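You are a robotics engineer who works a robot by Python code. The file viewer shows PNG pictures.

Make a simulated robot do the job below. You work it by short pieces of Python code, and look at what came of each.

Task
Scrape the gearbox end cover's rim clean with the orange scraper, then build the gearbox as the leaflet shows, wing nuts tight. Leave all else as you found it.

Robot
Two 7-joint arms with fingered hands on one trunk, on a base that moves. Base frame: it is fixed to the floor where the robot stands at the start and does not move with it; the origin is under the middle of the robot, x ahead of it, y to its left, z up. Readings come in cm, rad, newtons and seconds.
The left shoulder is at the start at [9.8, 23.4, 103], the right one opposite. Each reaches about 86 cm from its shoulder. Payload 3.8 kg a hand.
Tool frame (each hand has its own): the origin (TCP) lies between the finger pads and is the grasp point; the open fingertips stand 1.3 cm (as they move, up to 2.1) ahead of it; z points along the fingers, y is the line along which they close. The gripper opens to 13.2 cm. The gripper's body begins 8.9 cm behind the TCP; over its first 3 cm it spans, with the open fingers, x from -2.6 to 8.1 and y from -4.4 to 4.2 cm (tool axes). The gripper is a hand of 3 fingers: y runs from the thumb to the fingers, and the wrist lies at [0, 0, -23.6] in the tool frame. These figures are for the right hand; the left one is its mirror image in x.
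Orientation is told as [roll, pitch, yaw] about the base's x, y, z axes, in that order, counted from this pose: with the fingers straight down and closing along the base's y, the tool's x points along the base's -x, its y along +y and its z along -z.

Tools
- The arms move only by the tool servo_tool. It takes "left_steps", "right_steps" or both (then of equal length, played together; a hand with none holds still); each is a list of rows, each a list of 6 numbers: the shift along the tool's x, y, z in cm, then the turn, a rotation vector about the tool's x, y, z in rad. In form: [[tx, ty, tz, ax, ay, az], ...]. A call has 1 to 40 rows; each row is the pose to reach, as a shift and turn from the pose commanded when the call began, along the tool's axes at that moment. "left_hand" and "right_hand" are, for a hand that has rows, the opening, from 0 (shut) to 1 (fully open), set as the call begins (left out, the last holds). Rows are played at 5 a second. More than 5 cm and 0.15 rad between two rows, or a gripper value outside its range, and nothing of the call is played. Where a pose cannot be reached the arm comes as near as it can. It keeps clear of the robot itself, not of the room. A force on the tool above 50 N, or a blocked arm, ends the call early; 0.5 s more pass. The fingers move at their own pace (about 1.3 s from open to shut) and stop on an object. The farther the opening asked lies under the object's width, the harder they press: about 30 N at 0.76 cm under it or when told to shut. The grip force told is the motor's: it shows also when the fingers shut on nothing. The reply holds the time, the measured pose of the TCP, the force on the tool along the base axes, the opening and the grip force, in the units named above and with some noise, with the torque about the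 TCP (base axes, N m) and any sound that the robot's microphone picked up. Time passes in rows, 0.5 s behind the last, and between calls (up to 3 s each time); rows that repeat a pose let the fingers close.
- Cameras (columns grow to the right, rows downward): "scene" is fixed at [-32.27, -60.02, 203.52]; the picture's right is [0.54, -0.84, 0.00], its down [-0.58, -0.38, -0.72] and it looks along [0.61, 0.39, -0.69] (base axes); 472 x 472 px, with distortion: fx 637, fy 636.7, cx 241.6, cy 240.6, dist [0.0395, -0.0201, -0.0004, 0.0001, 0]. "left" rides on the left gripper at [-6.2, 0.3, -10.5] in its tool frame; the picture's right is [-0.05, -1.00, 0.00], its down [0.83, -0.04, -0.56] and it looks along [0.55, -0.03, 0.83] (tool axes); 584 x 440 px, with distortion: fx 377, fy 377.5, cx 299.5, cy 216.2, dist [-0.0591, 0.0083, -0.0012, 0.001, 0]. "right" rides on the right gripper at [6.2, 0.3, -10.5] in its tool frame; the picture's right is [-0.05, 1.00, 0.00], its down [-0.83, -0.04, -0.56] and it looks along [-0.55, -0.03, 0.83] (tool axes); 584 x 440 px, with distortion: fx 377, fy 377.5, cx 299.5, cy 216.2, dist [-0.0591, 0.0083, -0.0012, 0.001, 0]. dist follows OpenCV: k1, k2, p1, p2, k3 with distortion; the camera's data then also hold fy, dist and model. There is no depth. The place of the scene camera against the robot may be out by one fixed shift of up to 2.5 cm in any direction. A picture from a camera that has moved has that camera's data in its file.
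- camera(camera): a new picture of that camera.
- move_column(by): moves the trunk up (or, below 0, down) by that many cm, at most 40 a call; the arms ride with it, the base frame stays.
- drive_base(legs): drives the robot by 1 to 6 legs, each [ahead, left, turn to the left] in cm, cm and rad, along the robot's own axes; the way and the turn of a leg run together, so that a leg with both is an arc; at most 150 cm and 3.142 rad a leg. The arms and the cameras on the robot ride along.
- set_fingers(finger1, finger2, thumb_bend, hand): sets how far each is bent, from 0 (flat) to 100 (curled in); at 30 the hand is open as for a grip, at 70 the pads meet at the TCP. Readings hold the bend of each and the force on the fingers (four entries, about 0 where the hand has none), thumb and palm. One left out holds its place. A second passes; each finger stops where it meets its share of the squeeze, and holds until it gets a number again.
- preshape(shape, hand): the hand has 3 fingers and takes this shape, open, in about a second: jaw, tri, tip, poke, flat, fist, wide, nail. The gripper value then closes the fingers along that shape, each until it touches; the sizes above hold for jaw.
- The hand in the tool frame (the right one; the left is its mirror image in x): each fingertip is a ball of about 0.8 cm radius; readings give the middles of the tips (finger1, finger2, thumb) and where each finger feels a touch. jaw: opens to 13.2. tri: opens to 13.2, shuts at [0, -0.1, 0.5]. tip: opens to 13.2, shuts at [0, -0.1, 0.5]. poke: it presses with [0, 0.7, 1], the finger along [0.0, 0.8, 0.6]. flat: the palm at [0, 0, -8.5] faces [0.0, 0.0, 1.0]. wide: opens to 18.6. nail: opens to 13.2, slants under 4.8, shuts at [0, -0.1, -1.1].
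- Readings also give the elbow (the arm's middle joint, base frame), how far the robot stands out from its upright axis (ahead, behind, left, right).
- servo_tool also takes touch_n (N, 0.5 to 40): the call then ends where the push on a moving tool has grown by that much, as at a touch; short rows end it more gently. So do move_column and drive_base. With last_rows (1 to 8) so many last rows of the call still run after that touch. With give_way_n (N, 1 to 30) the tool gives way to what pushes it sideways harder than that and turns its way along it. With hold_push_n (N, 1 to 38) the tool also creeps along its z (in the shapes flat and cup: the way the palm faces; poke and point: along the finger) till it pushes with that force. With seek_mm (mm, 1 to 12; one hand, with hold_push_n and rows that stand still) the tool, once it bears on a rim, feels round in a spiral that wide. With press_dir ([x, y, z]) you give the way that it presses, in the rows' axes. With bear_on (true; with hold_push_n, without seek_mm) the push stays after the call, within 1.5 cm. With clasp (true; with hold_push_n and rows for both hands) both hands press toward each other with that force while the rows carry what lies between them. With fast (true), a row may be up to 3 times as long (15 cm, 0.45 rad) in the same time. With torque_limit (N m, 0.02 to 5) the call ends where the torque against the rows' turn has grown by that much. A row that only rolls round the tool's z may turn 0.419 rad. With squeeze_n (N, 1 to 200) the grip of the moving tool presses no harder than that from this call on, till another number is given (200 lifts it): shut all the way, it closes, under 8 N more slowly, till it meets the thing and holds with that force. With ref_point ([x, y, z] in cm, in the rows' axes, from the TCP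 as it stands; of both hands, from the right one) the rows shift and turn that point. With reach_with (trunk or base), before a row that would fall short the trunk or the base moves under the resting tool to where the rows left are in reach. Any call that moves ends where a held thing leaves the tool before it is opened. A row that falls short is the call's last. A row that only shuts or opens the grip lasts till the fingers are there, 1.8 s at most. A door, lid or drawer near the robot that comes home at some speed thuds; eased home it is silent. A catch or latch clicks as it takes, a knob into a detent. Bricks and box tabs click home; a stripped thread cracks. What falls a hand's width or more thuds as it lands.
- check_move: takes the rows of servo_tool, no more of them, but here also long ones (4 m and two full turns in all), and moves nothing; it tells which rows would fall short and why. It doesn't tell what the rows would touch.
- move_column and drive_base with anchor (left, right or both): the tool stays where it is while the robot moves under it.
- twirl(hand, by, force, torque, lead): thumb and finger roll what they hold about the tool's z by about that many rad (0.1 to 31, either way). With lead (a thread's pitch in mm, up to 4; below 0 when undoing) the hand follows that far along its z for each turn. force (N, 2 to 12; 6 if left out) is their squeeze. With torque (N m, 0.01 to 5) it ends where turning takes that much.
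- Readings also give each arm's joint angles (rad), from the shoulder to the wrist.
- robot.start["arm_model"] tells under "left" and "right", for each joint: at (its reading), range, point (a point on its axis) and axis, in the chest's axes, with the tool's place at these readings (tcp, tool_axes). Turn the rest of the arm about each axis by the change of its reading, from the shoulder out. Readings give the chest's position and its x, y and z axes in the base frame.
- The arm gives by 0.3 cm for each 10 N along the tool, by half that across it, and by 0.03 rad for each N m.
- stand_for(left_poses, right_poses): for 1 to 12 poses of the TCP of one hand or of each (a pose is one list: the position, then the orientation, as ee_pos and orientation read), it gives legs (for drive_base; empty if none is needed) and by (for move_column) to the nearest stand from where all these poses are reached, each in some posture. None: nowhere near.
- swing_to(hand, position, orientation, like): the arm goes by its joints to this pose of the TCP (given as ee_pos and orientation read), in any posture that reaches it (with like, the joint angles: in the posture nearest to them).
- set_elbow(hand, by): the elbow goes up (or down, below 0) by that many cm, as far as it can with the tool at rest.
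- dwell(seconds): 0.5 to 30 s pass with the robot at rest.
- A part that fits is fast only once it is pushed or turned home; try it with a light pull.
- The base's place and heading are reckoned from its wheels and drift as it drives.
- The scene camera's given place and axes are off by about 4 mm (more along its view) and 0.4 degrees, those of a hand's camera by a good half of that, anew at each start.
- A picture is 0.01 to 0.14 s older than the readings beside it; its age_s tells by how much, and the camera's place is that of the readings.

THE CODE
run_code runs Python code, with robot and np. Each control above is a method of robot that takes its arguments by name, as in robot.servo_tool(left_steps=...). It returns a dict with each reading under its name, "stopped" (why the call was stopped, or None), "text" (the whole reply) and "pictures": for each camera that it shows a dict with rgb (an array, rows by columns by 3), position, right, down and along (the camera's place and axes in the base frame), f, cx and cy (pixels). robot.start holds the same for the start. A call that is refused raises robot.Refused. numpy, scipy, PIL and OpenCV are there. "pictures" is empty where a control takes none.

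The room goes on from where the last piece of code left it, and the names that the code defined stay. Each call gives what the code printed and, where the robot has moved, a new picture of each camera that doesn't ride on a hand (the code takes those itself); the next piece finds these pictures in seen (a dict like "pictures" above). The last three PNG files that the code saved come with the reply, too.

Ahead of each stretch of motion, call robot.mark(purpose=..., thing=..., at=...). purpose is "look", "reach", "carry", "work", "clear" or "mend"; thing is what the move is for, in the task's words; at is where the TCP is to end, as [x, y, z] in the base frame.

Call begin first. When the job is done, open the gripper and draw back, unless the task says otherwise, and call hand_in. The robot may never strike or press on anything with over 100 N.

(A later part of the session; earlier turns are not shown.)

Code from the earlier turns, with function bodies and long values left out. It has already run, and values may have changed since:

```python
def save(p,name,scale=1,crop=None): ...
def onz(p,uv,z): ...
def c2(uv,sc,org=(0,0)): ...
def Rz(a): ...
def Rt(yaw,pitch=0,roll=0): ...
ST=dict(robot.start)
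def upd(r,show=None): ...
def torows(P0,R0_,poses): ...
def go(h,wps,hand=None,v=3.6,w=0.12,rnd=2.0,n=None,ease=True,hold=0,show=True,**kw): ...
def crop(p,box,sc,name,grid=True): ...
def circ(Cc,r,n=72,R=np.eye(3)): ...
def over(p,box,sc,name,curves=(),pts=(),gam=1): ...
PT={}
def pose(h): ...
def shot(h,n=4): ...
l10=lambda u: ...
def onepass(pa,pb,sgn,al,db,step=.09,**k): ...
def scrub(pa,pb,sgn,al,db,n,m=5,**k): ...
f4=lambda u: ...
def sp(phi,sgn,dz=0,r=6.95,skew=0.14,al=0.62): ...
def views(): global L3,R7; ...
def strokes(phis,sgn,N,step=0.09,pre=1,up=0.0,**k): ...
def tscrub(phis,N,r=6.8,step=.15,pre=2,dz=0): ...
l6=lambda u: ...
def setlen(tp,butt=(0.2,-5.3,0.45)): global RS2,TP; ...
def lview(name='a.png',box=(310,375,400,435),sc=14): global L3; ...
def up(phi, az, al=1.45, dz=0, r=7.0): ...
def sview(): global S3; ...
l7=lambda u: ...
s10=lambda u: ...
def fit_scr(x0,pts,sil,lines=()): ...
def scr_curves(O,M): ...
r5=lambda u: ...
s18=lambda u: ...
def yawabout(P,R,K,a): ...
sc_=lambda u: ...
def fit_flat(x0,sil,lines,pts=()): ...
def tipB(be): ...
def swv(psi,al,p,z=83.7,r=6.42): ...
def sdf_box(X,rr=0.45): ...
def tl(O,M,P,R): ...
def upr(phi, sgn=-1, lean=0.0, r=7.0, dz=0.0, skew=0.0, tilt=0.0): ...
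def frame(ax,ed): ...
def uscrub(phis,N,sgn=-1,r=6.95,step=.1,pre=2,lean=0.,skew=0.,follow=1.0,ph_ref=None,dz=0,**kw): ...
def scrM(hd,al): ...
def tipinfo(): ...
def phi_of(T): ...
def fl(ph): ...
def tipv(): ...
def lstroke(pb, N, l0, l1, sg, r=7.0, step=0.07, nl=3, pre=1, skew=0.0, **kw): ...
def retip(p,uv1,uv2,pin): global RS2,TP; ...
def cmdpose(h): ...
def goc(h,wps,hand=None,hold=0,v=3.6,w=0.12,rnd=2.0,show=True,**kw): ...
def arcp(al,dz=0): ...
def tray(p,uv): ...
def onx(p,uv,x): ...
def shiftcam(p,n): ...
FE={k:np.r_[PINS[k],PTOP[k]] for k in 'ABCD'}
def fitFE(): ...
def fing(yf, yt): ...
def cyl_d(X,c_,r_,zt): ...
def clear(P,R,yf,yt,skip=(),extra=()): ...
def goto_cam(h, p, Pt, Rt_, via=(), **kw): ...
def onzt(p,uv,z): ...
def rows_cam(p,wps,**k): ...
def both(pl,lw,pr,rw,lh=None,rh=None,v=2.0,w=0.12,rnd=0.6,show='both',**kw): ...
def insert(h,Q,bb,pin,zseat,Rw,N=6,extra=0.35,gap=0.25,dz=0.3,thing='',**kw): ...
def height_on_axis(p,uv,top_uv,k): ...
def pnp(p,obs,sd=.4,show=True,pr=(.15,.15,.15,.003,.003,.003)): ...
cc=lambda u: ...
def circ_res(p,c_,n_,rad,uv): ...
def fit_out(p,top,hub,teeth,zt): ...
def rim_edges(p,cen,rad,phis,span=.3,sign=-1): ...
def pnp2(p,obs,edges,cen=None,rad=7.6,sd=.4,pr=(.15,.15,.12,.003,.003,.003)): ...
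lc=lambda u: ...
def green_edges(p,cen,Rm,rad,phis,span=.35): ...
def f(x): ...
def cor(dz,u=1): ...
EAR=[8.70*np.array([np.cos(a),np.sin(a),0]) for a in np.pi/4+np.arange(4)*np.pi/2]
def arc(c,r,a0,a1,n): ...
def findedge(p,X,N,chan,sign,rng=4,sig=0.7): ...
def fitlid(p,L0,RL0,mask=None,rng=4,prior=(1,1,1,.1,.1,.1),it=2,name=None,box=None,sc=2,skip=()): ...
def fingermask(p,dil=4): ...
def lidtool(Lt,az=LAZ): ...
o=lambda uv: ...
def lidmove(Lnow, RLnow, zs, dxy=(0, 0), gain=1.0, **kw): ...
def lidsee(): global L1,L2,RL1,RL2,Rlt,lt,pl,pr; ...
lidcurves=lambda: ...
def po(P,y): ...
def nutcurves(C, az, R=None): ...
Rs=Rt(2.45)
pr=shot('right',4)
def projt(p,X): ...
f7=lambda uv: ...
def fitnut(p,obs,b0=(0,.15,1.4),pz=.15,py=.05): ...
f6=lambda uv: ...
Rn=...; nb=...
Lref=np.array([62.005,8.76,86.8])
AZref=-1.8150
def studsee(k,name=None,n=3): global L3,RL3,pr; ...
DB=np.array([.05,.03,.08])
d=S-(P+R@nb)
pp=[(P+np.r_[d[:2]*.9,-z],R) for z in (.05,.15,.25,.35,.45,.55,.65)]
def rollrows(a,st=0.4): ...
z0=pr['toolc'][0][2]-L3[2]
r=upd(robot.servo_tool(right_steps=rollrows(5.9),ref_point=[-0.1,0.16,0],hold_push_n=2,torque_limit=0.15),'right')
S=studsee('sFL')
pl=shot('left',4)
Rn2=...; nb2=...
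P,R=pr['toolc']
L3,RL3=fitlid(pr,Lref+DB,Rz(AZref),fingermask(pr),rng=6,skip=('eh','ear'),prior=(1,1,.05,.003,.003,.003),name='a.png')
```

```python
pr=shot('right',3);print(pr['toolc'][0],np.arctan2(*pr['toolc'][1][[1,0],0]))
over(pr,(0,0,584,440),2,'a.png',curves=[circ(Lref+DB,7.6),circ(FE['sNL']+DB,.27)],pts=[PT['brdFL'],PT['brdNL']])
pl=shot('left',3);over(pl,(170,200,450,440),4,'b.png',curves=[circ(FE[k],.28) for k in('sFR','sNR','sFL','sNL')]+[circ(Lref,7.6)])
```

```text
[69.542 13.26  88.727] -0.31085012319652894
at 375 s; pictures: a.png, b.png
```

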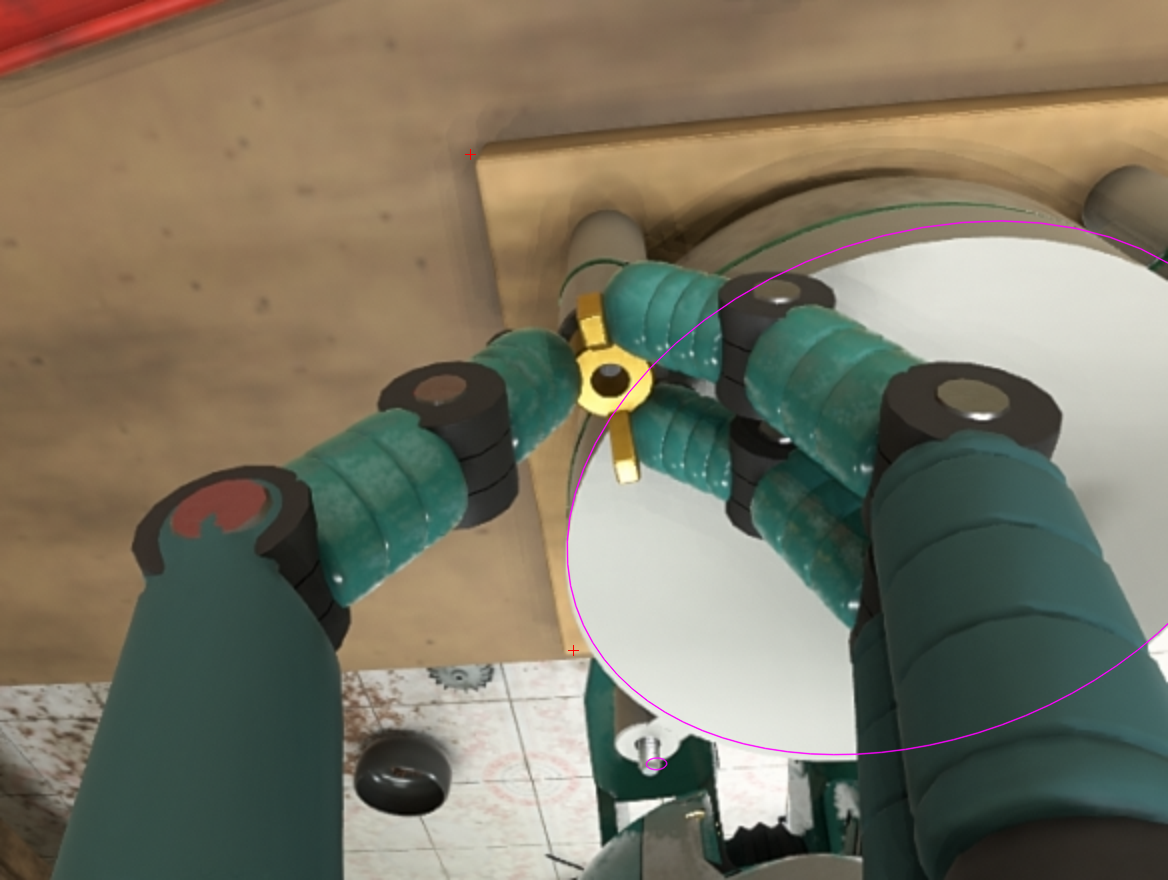

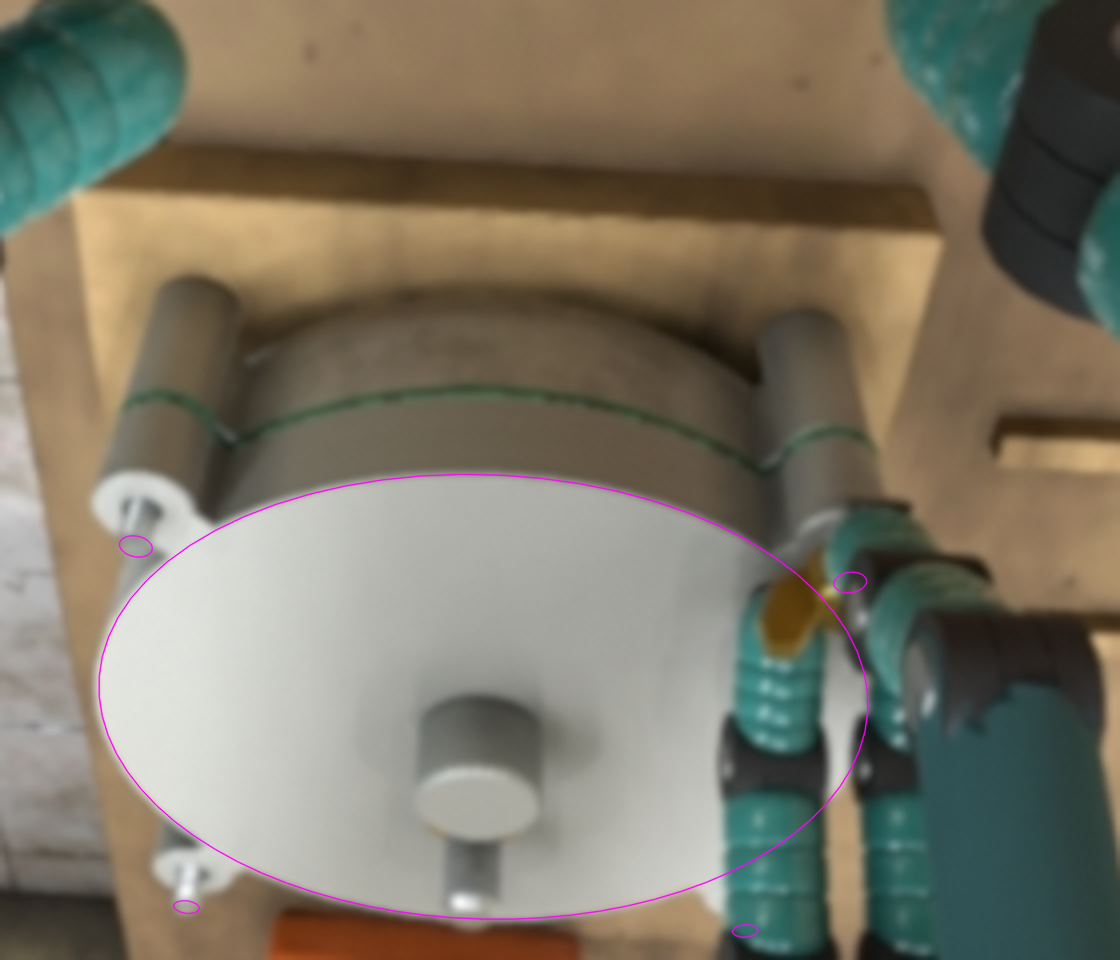

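```python
robot.mark(purpose='work',thing='wing nut',at=pose('right')[0].tolist())
r=upd(robot.servo_tool(right_steps=[[0,0,-z,0,0,0] for z in(.08,.16,.24,.3,.3)],touch_n=4),'right')
pr=shot('right',3);print(pr['toolc'][0])
P,R=pr['toolc'];over(pr,(230,110,370,270),6,'a.png',curves=nutcurves(P+R@nb2,0,R@Rn2))
S=studsee('sFL','b.png')
```

```text
t 376.4 stopped: None
  right P [69.6, 13.32, 88.72] o [0.0, 0.003, 2.837] F [0.2, -0.7, -2.4] T [0.0, -0.01, 0.05] open 0.57 grip 8.2 ff [1.4, 4.6, 0.0, 0.1, 6.0, 0.0] 
    tips [[1.24, 0.88, 0.52], [-1.12, 1.19, 0.54], [-0.03, -1.19, 0.34]] q [2.155, 0.463, -1.175, 1.34, 1.613, -1.731, 3.002] el [54.23, -11.64, 107.63]
  | right joints allow a turn about the tool's z of: [0.0, -5.934]
[69.567 13.332 88.858]
lid [61.916  8.802 86.963] tilt [-0.002  0.     1.   ] az -1.815 dr [0. 0. 0. 0.] n 41 med 0.08
at 376 s; pictures: scene, a.png, b.png
```

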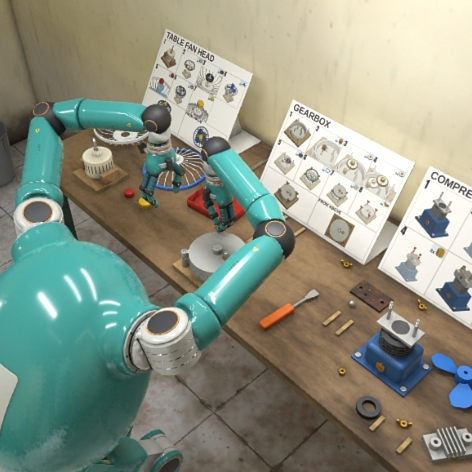

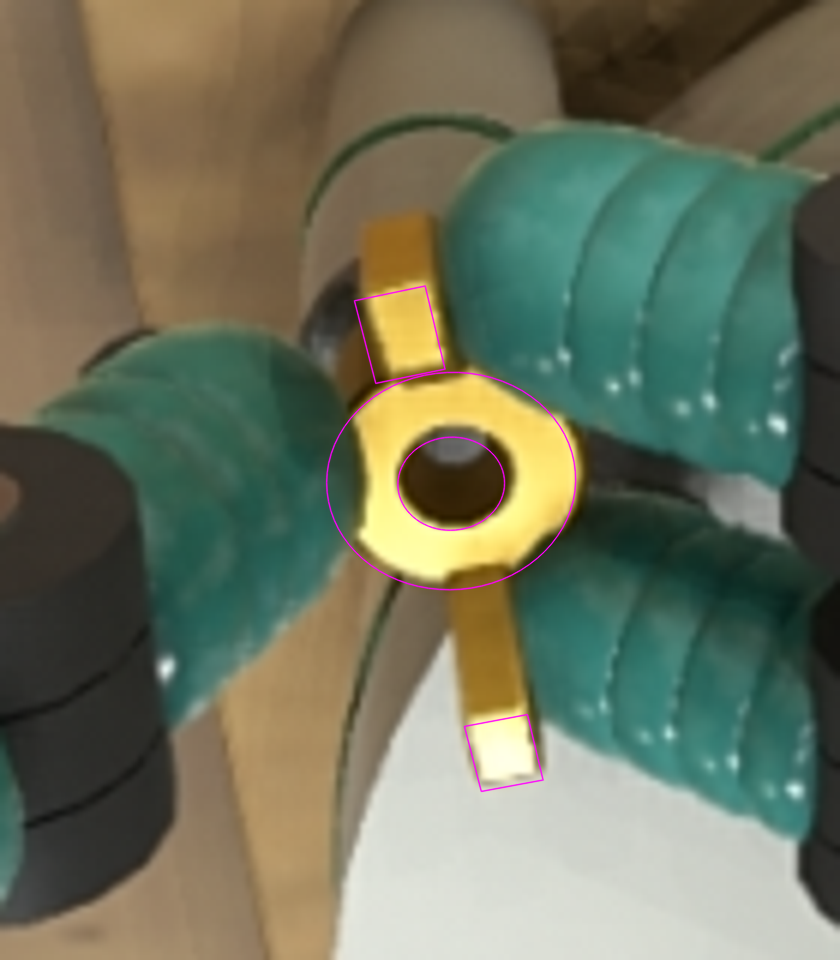

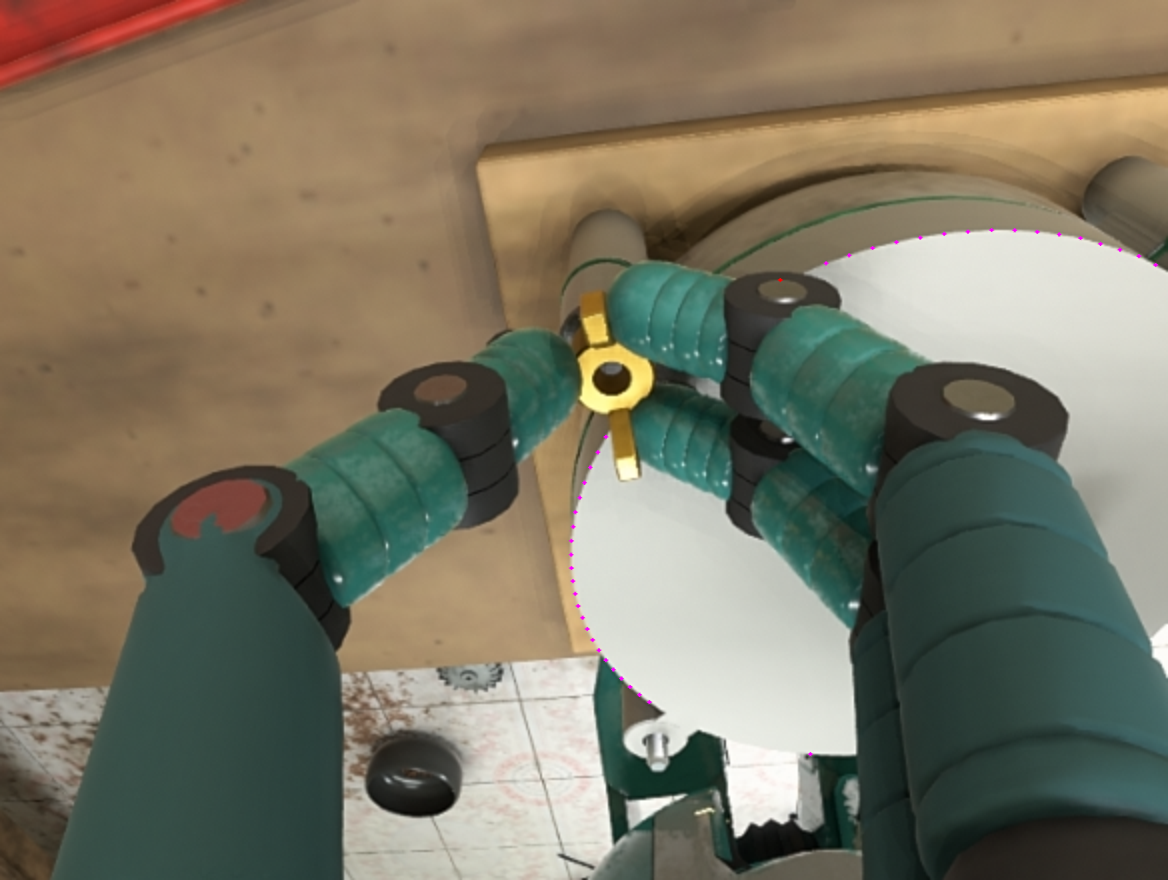

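```python
def thumbt(): return np.array(ST['right_fingertips'][2])
def pegposes(C,z0,turns,rho,npt,pitch=0.09,R=None,th=None,P=None):
    P_,R_=pose('right');R=R_ if R is None else R;P=P_ if P is None else P;th=thumbt() if th is None else th
    T0=P+R@th;v=T0[:2]-C[:2];a0=np.arctan2(v[1],v[0]);r0=np.linalg.norm(v)
    n=int(round(turns*npt));out=[]
    for i in range(1,n+1):
        a=a0-2*np.pi*turns*i/n
        out.append((np.r_[C[:2]+rho*np.array([np.cos(a),np.sin(a)]),z0-pitch*turns*i/n]-R@th,R))
    a=a0-0.15;first=(np.r_[C[:2]+(0.45*r0+0.55*rho)*np.array([np.cos(a),np.sin(a)]),z0]-R@th,R)
    return [first]+out,a0
C=np.r_[FE['sFL'][:2]+[-.04,.03],0]
robot.mark(purpose='work',thing='wing nut',at=[C[0],C[1],88.8])
rows=[[0]*6]*2+[[0,0,-.15*i/9,0,0,r_[5]] for i,r_ in enumerate(rollrows(-np.pi),1)]
upd(robot.servo_tool(right_steps=rows,right_hand=0.33,squeeze_n=200),'right')
pr=shot('right',3);crop(pr,(200,90,400,290),5,'a.png');S=studsee('sFL');print(S,pr['toolc'][0])
pl=shot('left',4);crop(pl,(330,290,430,390),9,'b.png')
```

```text
t 380.1 stopped: None
  right P [69.42, 13.37, 89.06] o [0.007, -0.002, -0.304] F [0.7, -0.9, -0.2] T [-0.01, 0.0, 0.01] open 4.22 grip 0.2 ff [0.0, 0.0, 0.0, 0.0, 0.1, 0.0] 
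    tips [[1.29, 2.97, 0.48], [-1.17, 2.94, 0.66], [-0.06, -3.16, 0.47]] q [2.138, 0.461, -1.131, 1.349, 1.588, -1.759, -0.136] el [54.36, -12.02, 106.67]
  | right joints allow a turn about the tool's z of: [3.142, -2.793]
lid [62.063  8.705 86.942] tilt [0.002 0.    1.   ] az -1.8135 dr [-0.     0.     0.     0.022] n 24 med 0.11
[69.475 13.14  87.67 ] [69.402 13.413 89.076]
at 380 s; pictures: scene, a.png, b.png
```

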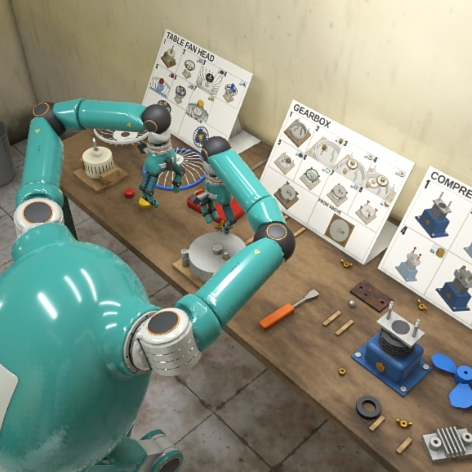

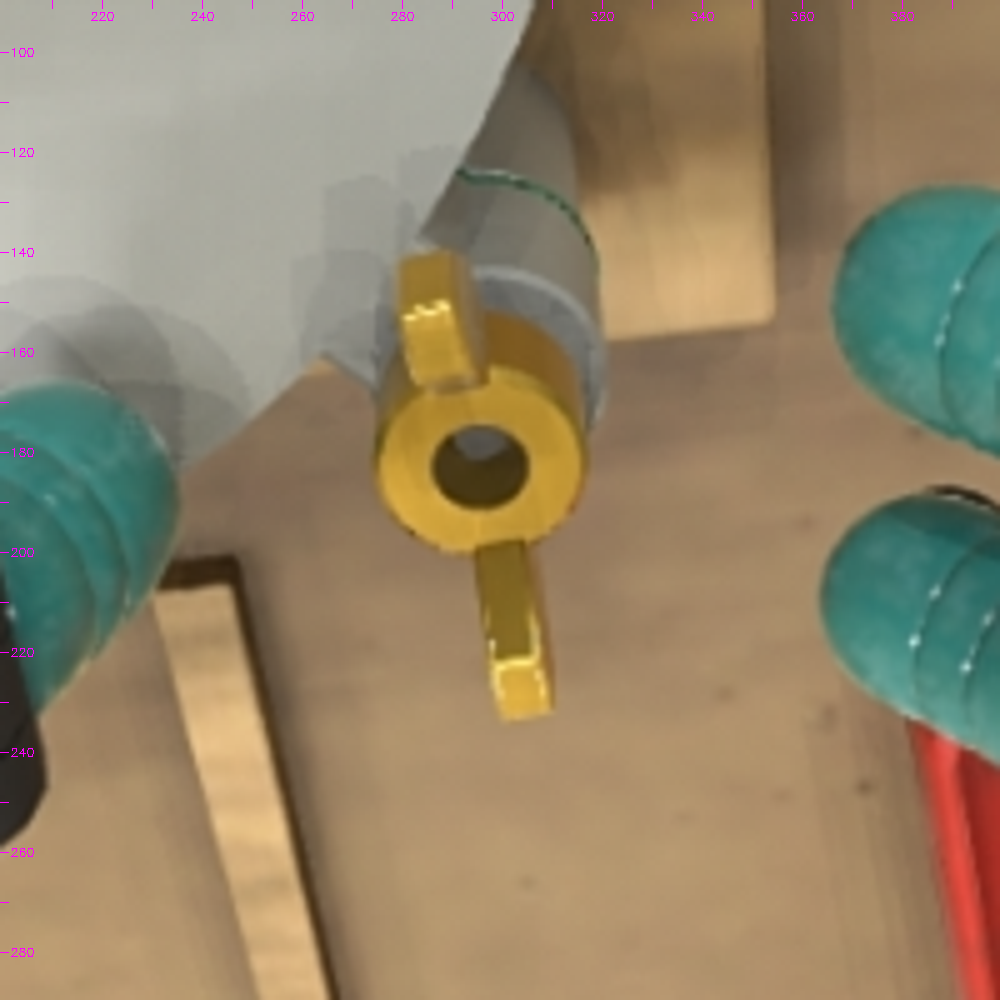

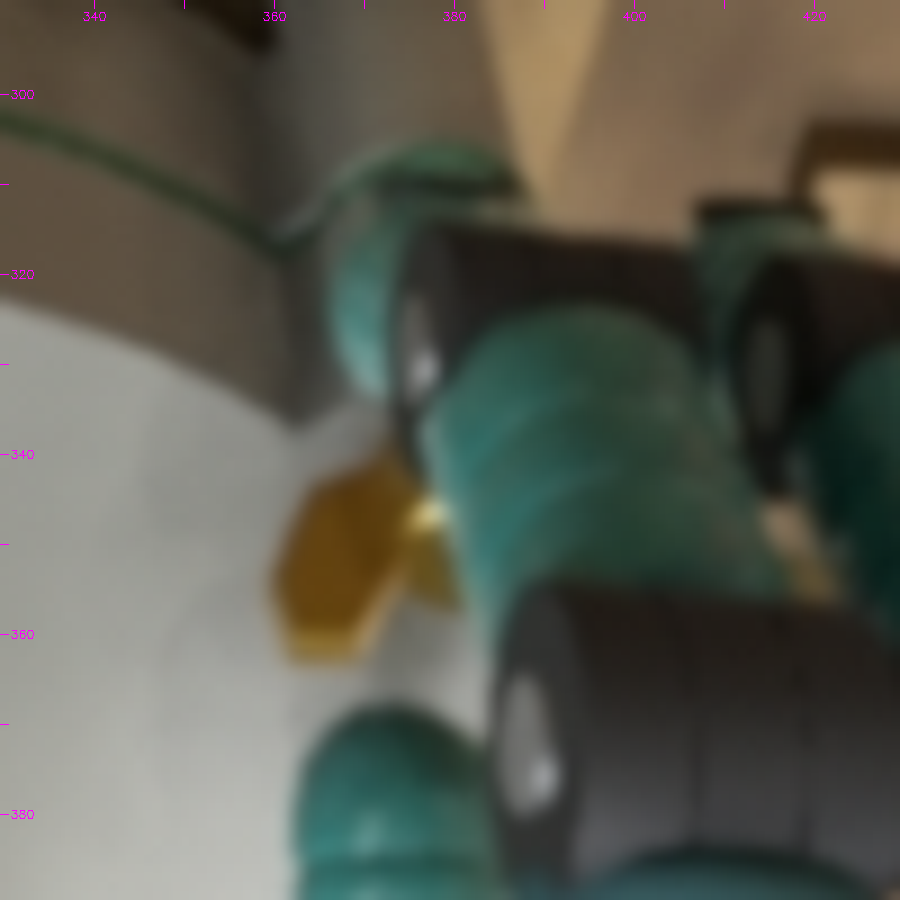

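```python
P,R=pr['toolc'];hc=onz(pr,c2((481,466),5,(200,90)),87.4+.85);print(hc)
pp,a0=pegposes(hc,87.4+1.27,4,1.74,9,R=R,P=P)
robot.mark(purpose='work',thing='wing nut',at=pp[-1][0].tolist())
r=upd(robot.servo_tool(right_steps=torows(P,R,pp),touch_n=9),'right')
pr=shot('right',3);crop(pr,(150,70,390,310),4,'a.png');P,R=pr['toolc'];v=P+R@thumbt()-hc;print('a0',a0,'peg',np.arctan2(v[1],v[0]),np.hypot(*v[:2]),v[2])
pl=shot('left',4);crop(pl,(330,290,430,390),9,'b.png')
```

```text
[69.426 13.235 88.25 ]
t 398.1 stopped: None
  right P [69.66, 14.65, 89.03] o [0.0, -0.003, -0.305] F [-2.1, 0.4, -0.5] T [-0.08, -0.16, -0.04] open 4.41 grip 0.1 ff [0.0, 0.0, 0.1, 0.0, 0.0, 0.1] 
    tips [[1.29, 2.97, 0.48], [-1.17, 2.94, 0.66], [0.02, -3.2, 0.42]] q [2.145, 0.417, -1.138, 1.3, 1.58, -1.758, -0.143] el [54.52, -10.51, 106.94]
  | right joints allow a turn about the tool's z of: [3.142, -2.793]
a0 -1.8791126758295484 peg -2.014414202390561 1.8104260604554752 0.29577697427275496
at 398 s; pictures: scene, a.png, b.png
```

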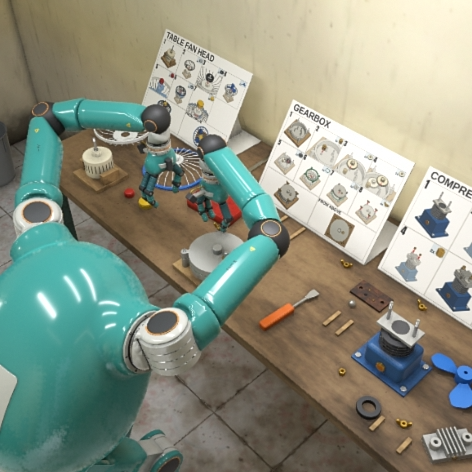

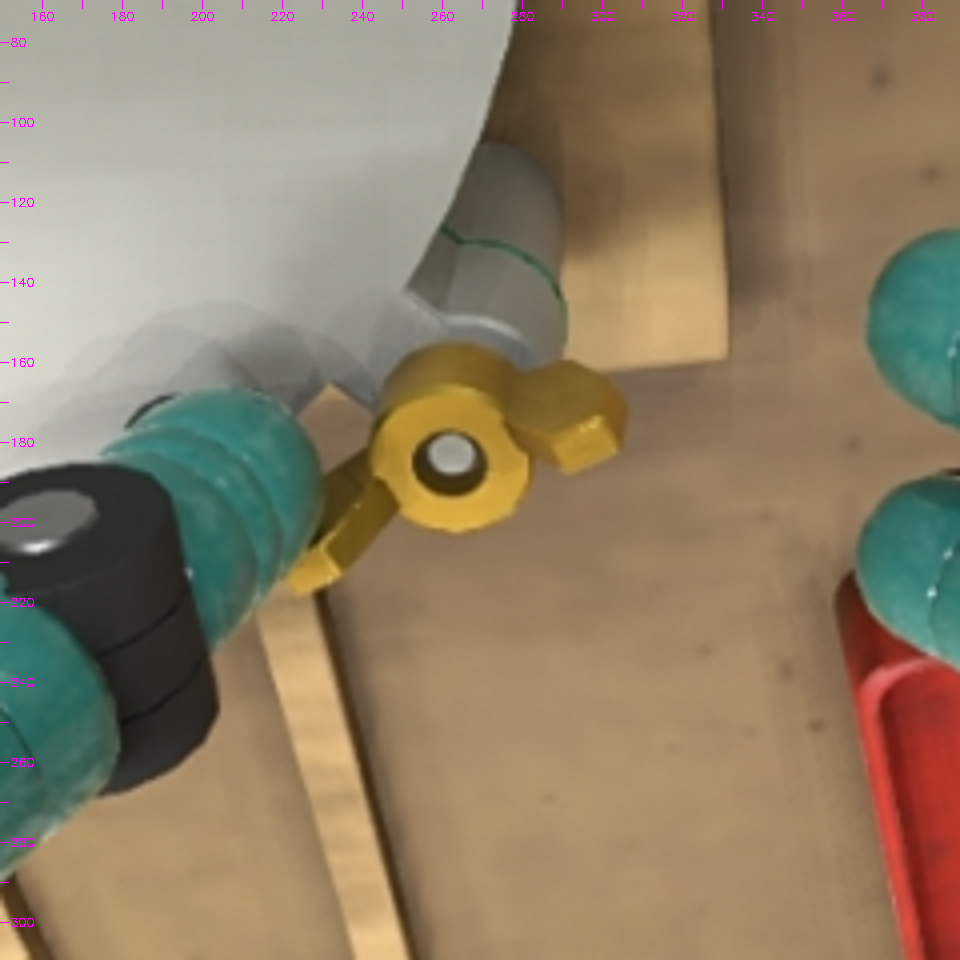

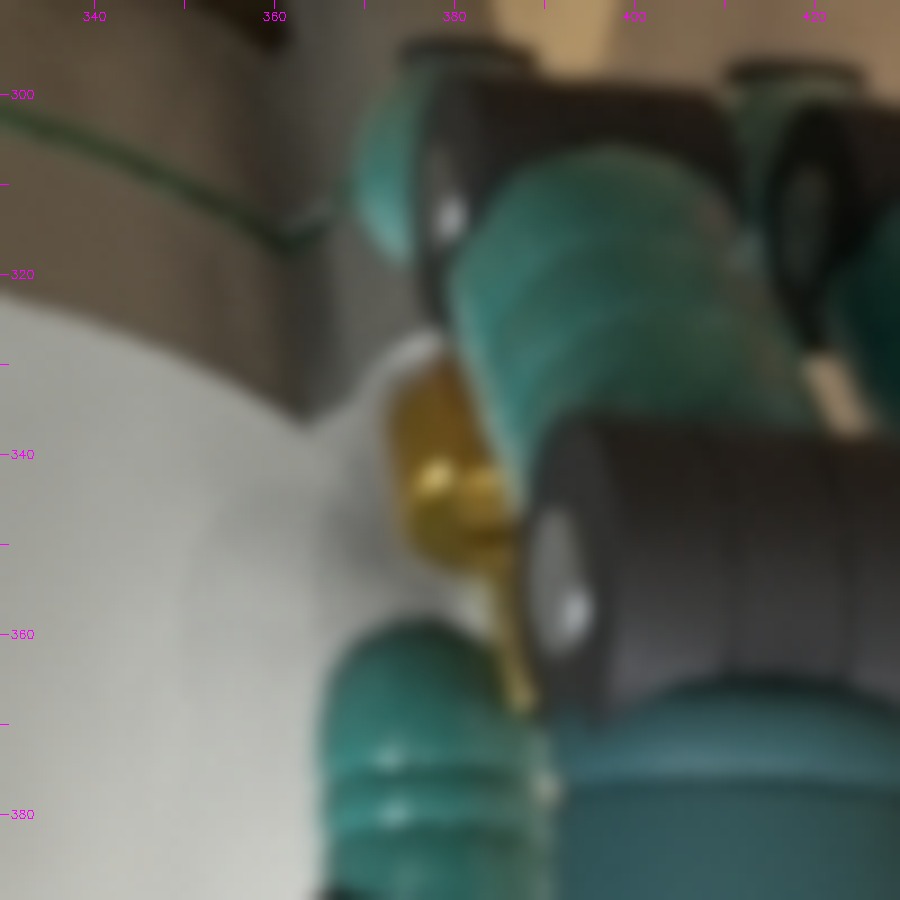

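```python
S=studsee('sFL');print(S)
f4=lambda uv:c2(uv,4,(150,70))
for zb in (0,.15,.3):
    print(zb,onz(pr,f4((450,462)),L3[2]+zb+.85))
hc=onz(pr,f4((450,462)),L3[2]+.1+.85)
crop(pr,(215,135,315,225),11,'a.png')
over(pr,(215,135,315,225),11,'b.png',curves=[circ(np.r_[hc[:2],L3[2]+.1],.74),circ(hc,.74),circ(L3+RL3@EAR[1],.88)])
over(pl,(355,315,405,365),18,'c.png',curves=[circ(np.r_[FE['sFL'][:2],86.8],.74),circ(np.r_[FE['sFL'][:2],87.65],.74),circ(Lref+Rz(AZref)@EAR[1],.88)])
print(r['text'][-600:])
```

```text
lid [61.966  8.859 86.932] tilt [ 0. -0.  1.] az -1.815 dr [0. 0. 0. 0.] n 21 med 0.09
[69.384 13.283 87.66 ]
0 [69.502 13.236 87.782]
0.15 [69.429 13.281 87.932]
0.3 [69.356 13.326 88.082]
hape: jaw
right_bend: [57.0, 57.0, 56.0]
right_finger forces: [0.0, 0.0, 0.1, 0.0, 0.0, 0.1]
right_fingertips: [[1.29, 2.97, 0.48], [-1.17, 2.94, 0.66], [0.02, -3.2, 0.42]]
right_joint angles: [2.145, 0.417, -1.138, 1.3, 1.58, -1.758, -0.143]
right_elbow: [54.52, -10.51, 106.94]
right joints allow a turn about the tool's z of: [3.142, -2.793]
trunk travel left (down, up): [-33.8, 14.3]
robot x, y, heading: [18.16, 17.45, -0.23]
stands out: [55.0, 28.0, 54.3, 30.2]
chest position: [22.81, 16.34, 103.85]
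chest axes: [[0.844, -0.197, -0.4989], [0.2273, 0.9738, -0.0001], [0.4859, -0.1133, 0.8666]]
at 398 s; pictures: a.png, b.png, c.png
```

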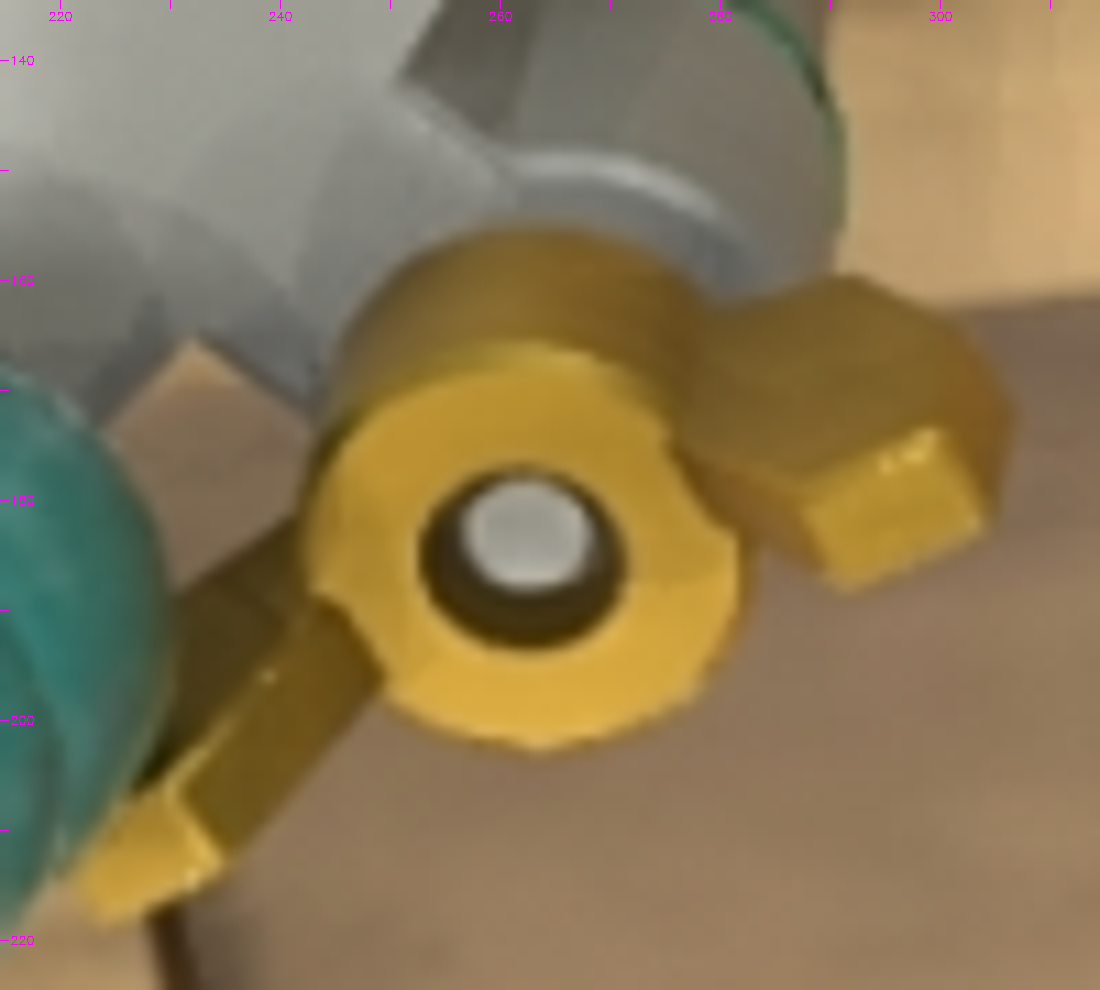

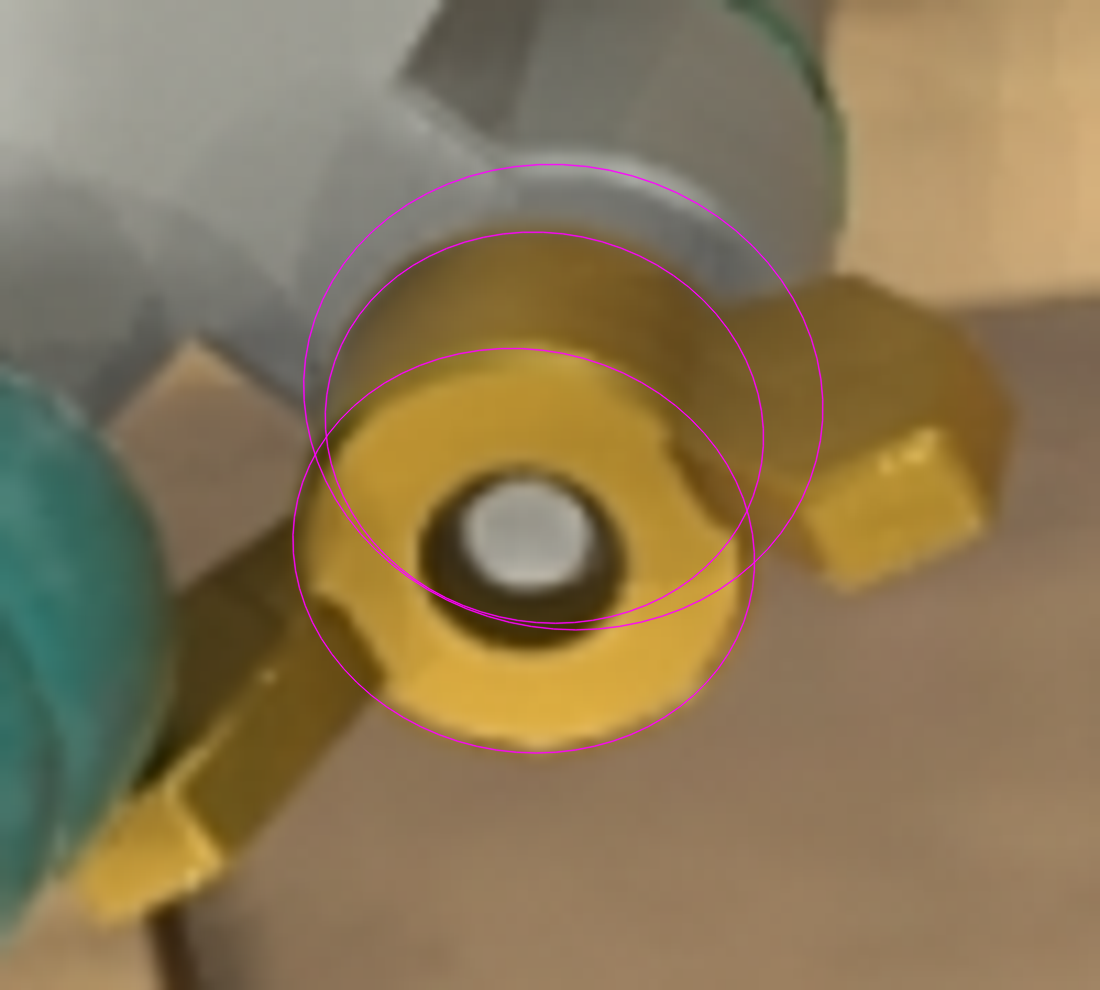

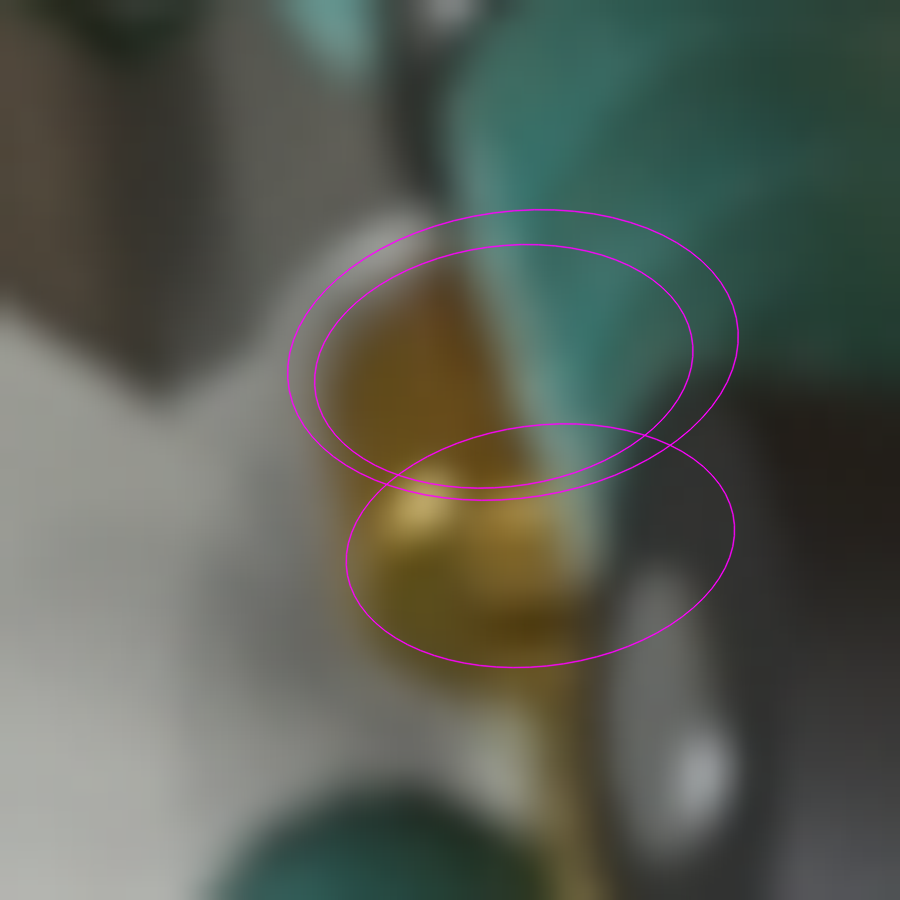

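```python
f11=lambda uv:c2(uv,11,(215,135))
a_=onz(pr,f11((893,510)),88.73)-onz(pr,f11((150,858)),88.73);print('wing az',np.arctan2(a_[1],a_[0]))
P,R=pr['toolc'];hc=np.array([69.43,13.25,87.95])
pp,a0=pegposes(hc,88.28,3,1.62,10,pitch=0.06,R=R,P=P)
pp=pp[1:]
robot.mark(purpose='work',thing='wing nut',at=pp[-1][0].tolist())
r=upd(robot.servo_tool(right_steps=torows(P,R,pp),touch_n=7),'right')
pr=shot('right',3);crop(pr,(150,70,390,310),4,'a.png');P,R=pr['toolc'];v=P+R@thumbt()-hc;print('a0',a0,'peg',np.arctan2(v[1],v[0]),np.hypot(*v[:2]),v[2]+hc[2])
pl=shot('left',4);crop(pl,(330,290,430,390),9,'b.png')
```

```text
wing az 1.7021010437864874
t 400.8 stopped: stopped in row 6 (right hand): the force on the tool changed by as much as was asked; the commanded pose now lies on the row's line, as far along as the tool got
  right P [69.67, 18.31, 88.59] o [-0.002, 0.017, -0.332] F [-6.0, 2.6, 0.2] T [-0.18, -0.37, -0.13] open 4.32 grip 0.0 ff [0.1, 0.0, 0.0, 0.1, 0.1, 0.1] 
    tips [[1.29, 2.97, 0.48], [-1.17, 2.94, 0.66], [-0.02, -3.01, 0.41]] q [2.19, 0.312, -1.162, 1.175, 1.6, -1.744, -0.124] el [54.79, -6.85, 107.21]
  | right joints allow a turn about the tool's z of: [3.142, -2.793]
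  | stopped in row 6 (right hand): the force on the tool changed by as much as was asked; the commanded pose now lies on the row's line, as far along as the tool got
a0 -2.0125268466416086 peg 1.8886438638966965 2.278424771972124 88.24412946504572
at 401 s; pictures: scene, a.png, b.png
```

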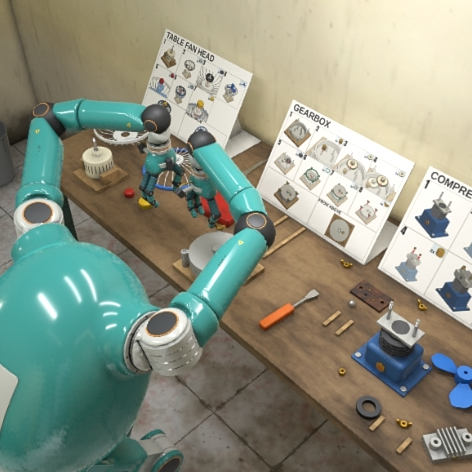

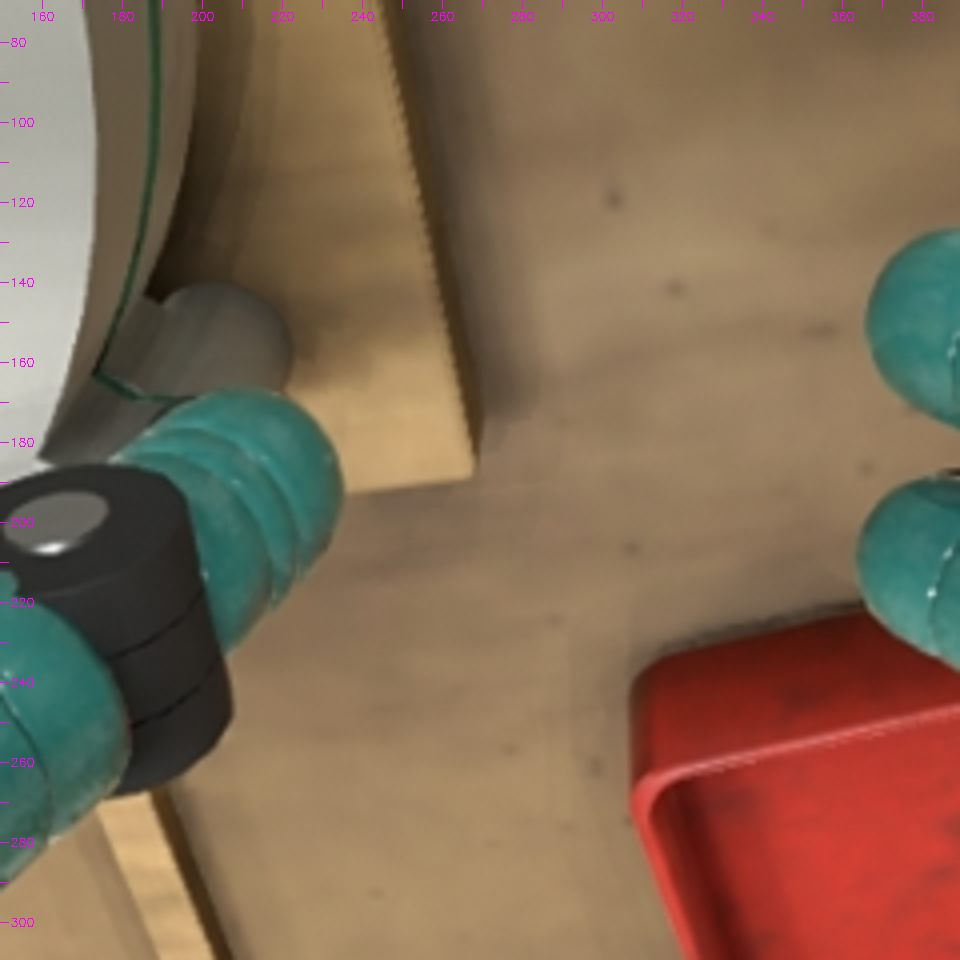

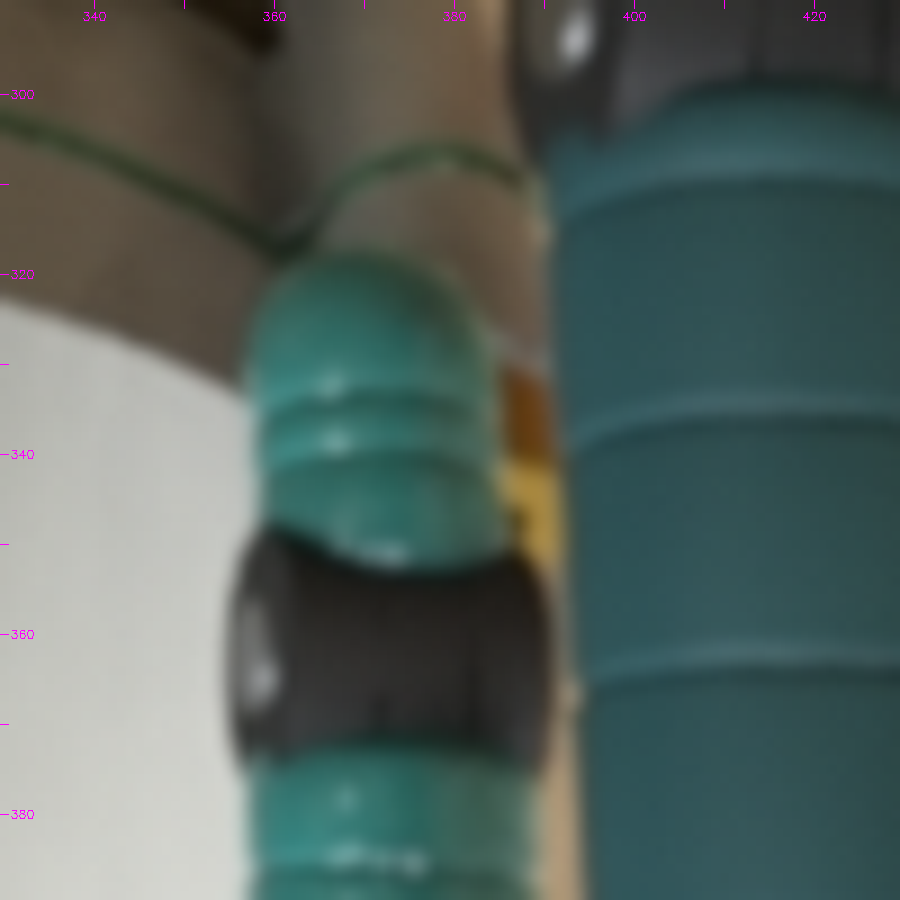

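```python
print(ST['left_contact_force'])
P,R=pose('right');Rw=Rt(0.6);Pt=np.array([69.43,13.24,90.2])-Rw@np.array([0.3,0,0])
robot.mark(purpose='reach',thing='wing nut',at=(Pt-[0,0,1.6]).tolist())
go('right',[(P+[0,.1,2.0],R),(Pt+[0,0,.3],Rt(0.45)),(Pt,Rw)],v=1.5,w=0.14,rnd=0.5,hold=2)
pr=shot('right',3);crop(pr,(230,90,380,240),7,'a.png');S=studsee('sFL','c.png');print(S,pr['toolc'][0])
pl=shot('left',4);crop(pl,(345,305,415,375),13,'b.png')
```

```text
[-1.1, -0.1, -0.3]
t 403.3 stopped: None
  right P [70.19, 13.1, 90.21] o [-0.003, -0.005, 0.613] F [-0.4, 0.1, -0.2] T [0.05, 0.02, 0.01] open 4.31 grip 0.0 ff [0.1, 0.0, 0.0, 0.0, 0.0, 0.0] 
    tips [[1.29, 2.97, 0.48], [-1.17, 2.94, 0.66], [-0.04, -3.11, 0.43]] q [2.154, 0.45, -1.121, 1.302, 1.587, -1.78, -1.086] el [54.16, -11.45, 107.48]
  | right joints allow a turn about the tool's z of: [4.014, -1.92]
lid [62.032  8.744 87.005] tilt [ 0. -0.  1.] az -1.815 dr [0. 0. 0. 0.] n 33 med 0.07
[69.45  13.168 87.733] [70.192 13.074 90.241]
at 403 s; pictures: scene, a.png, c.png, b.png
```

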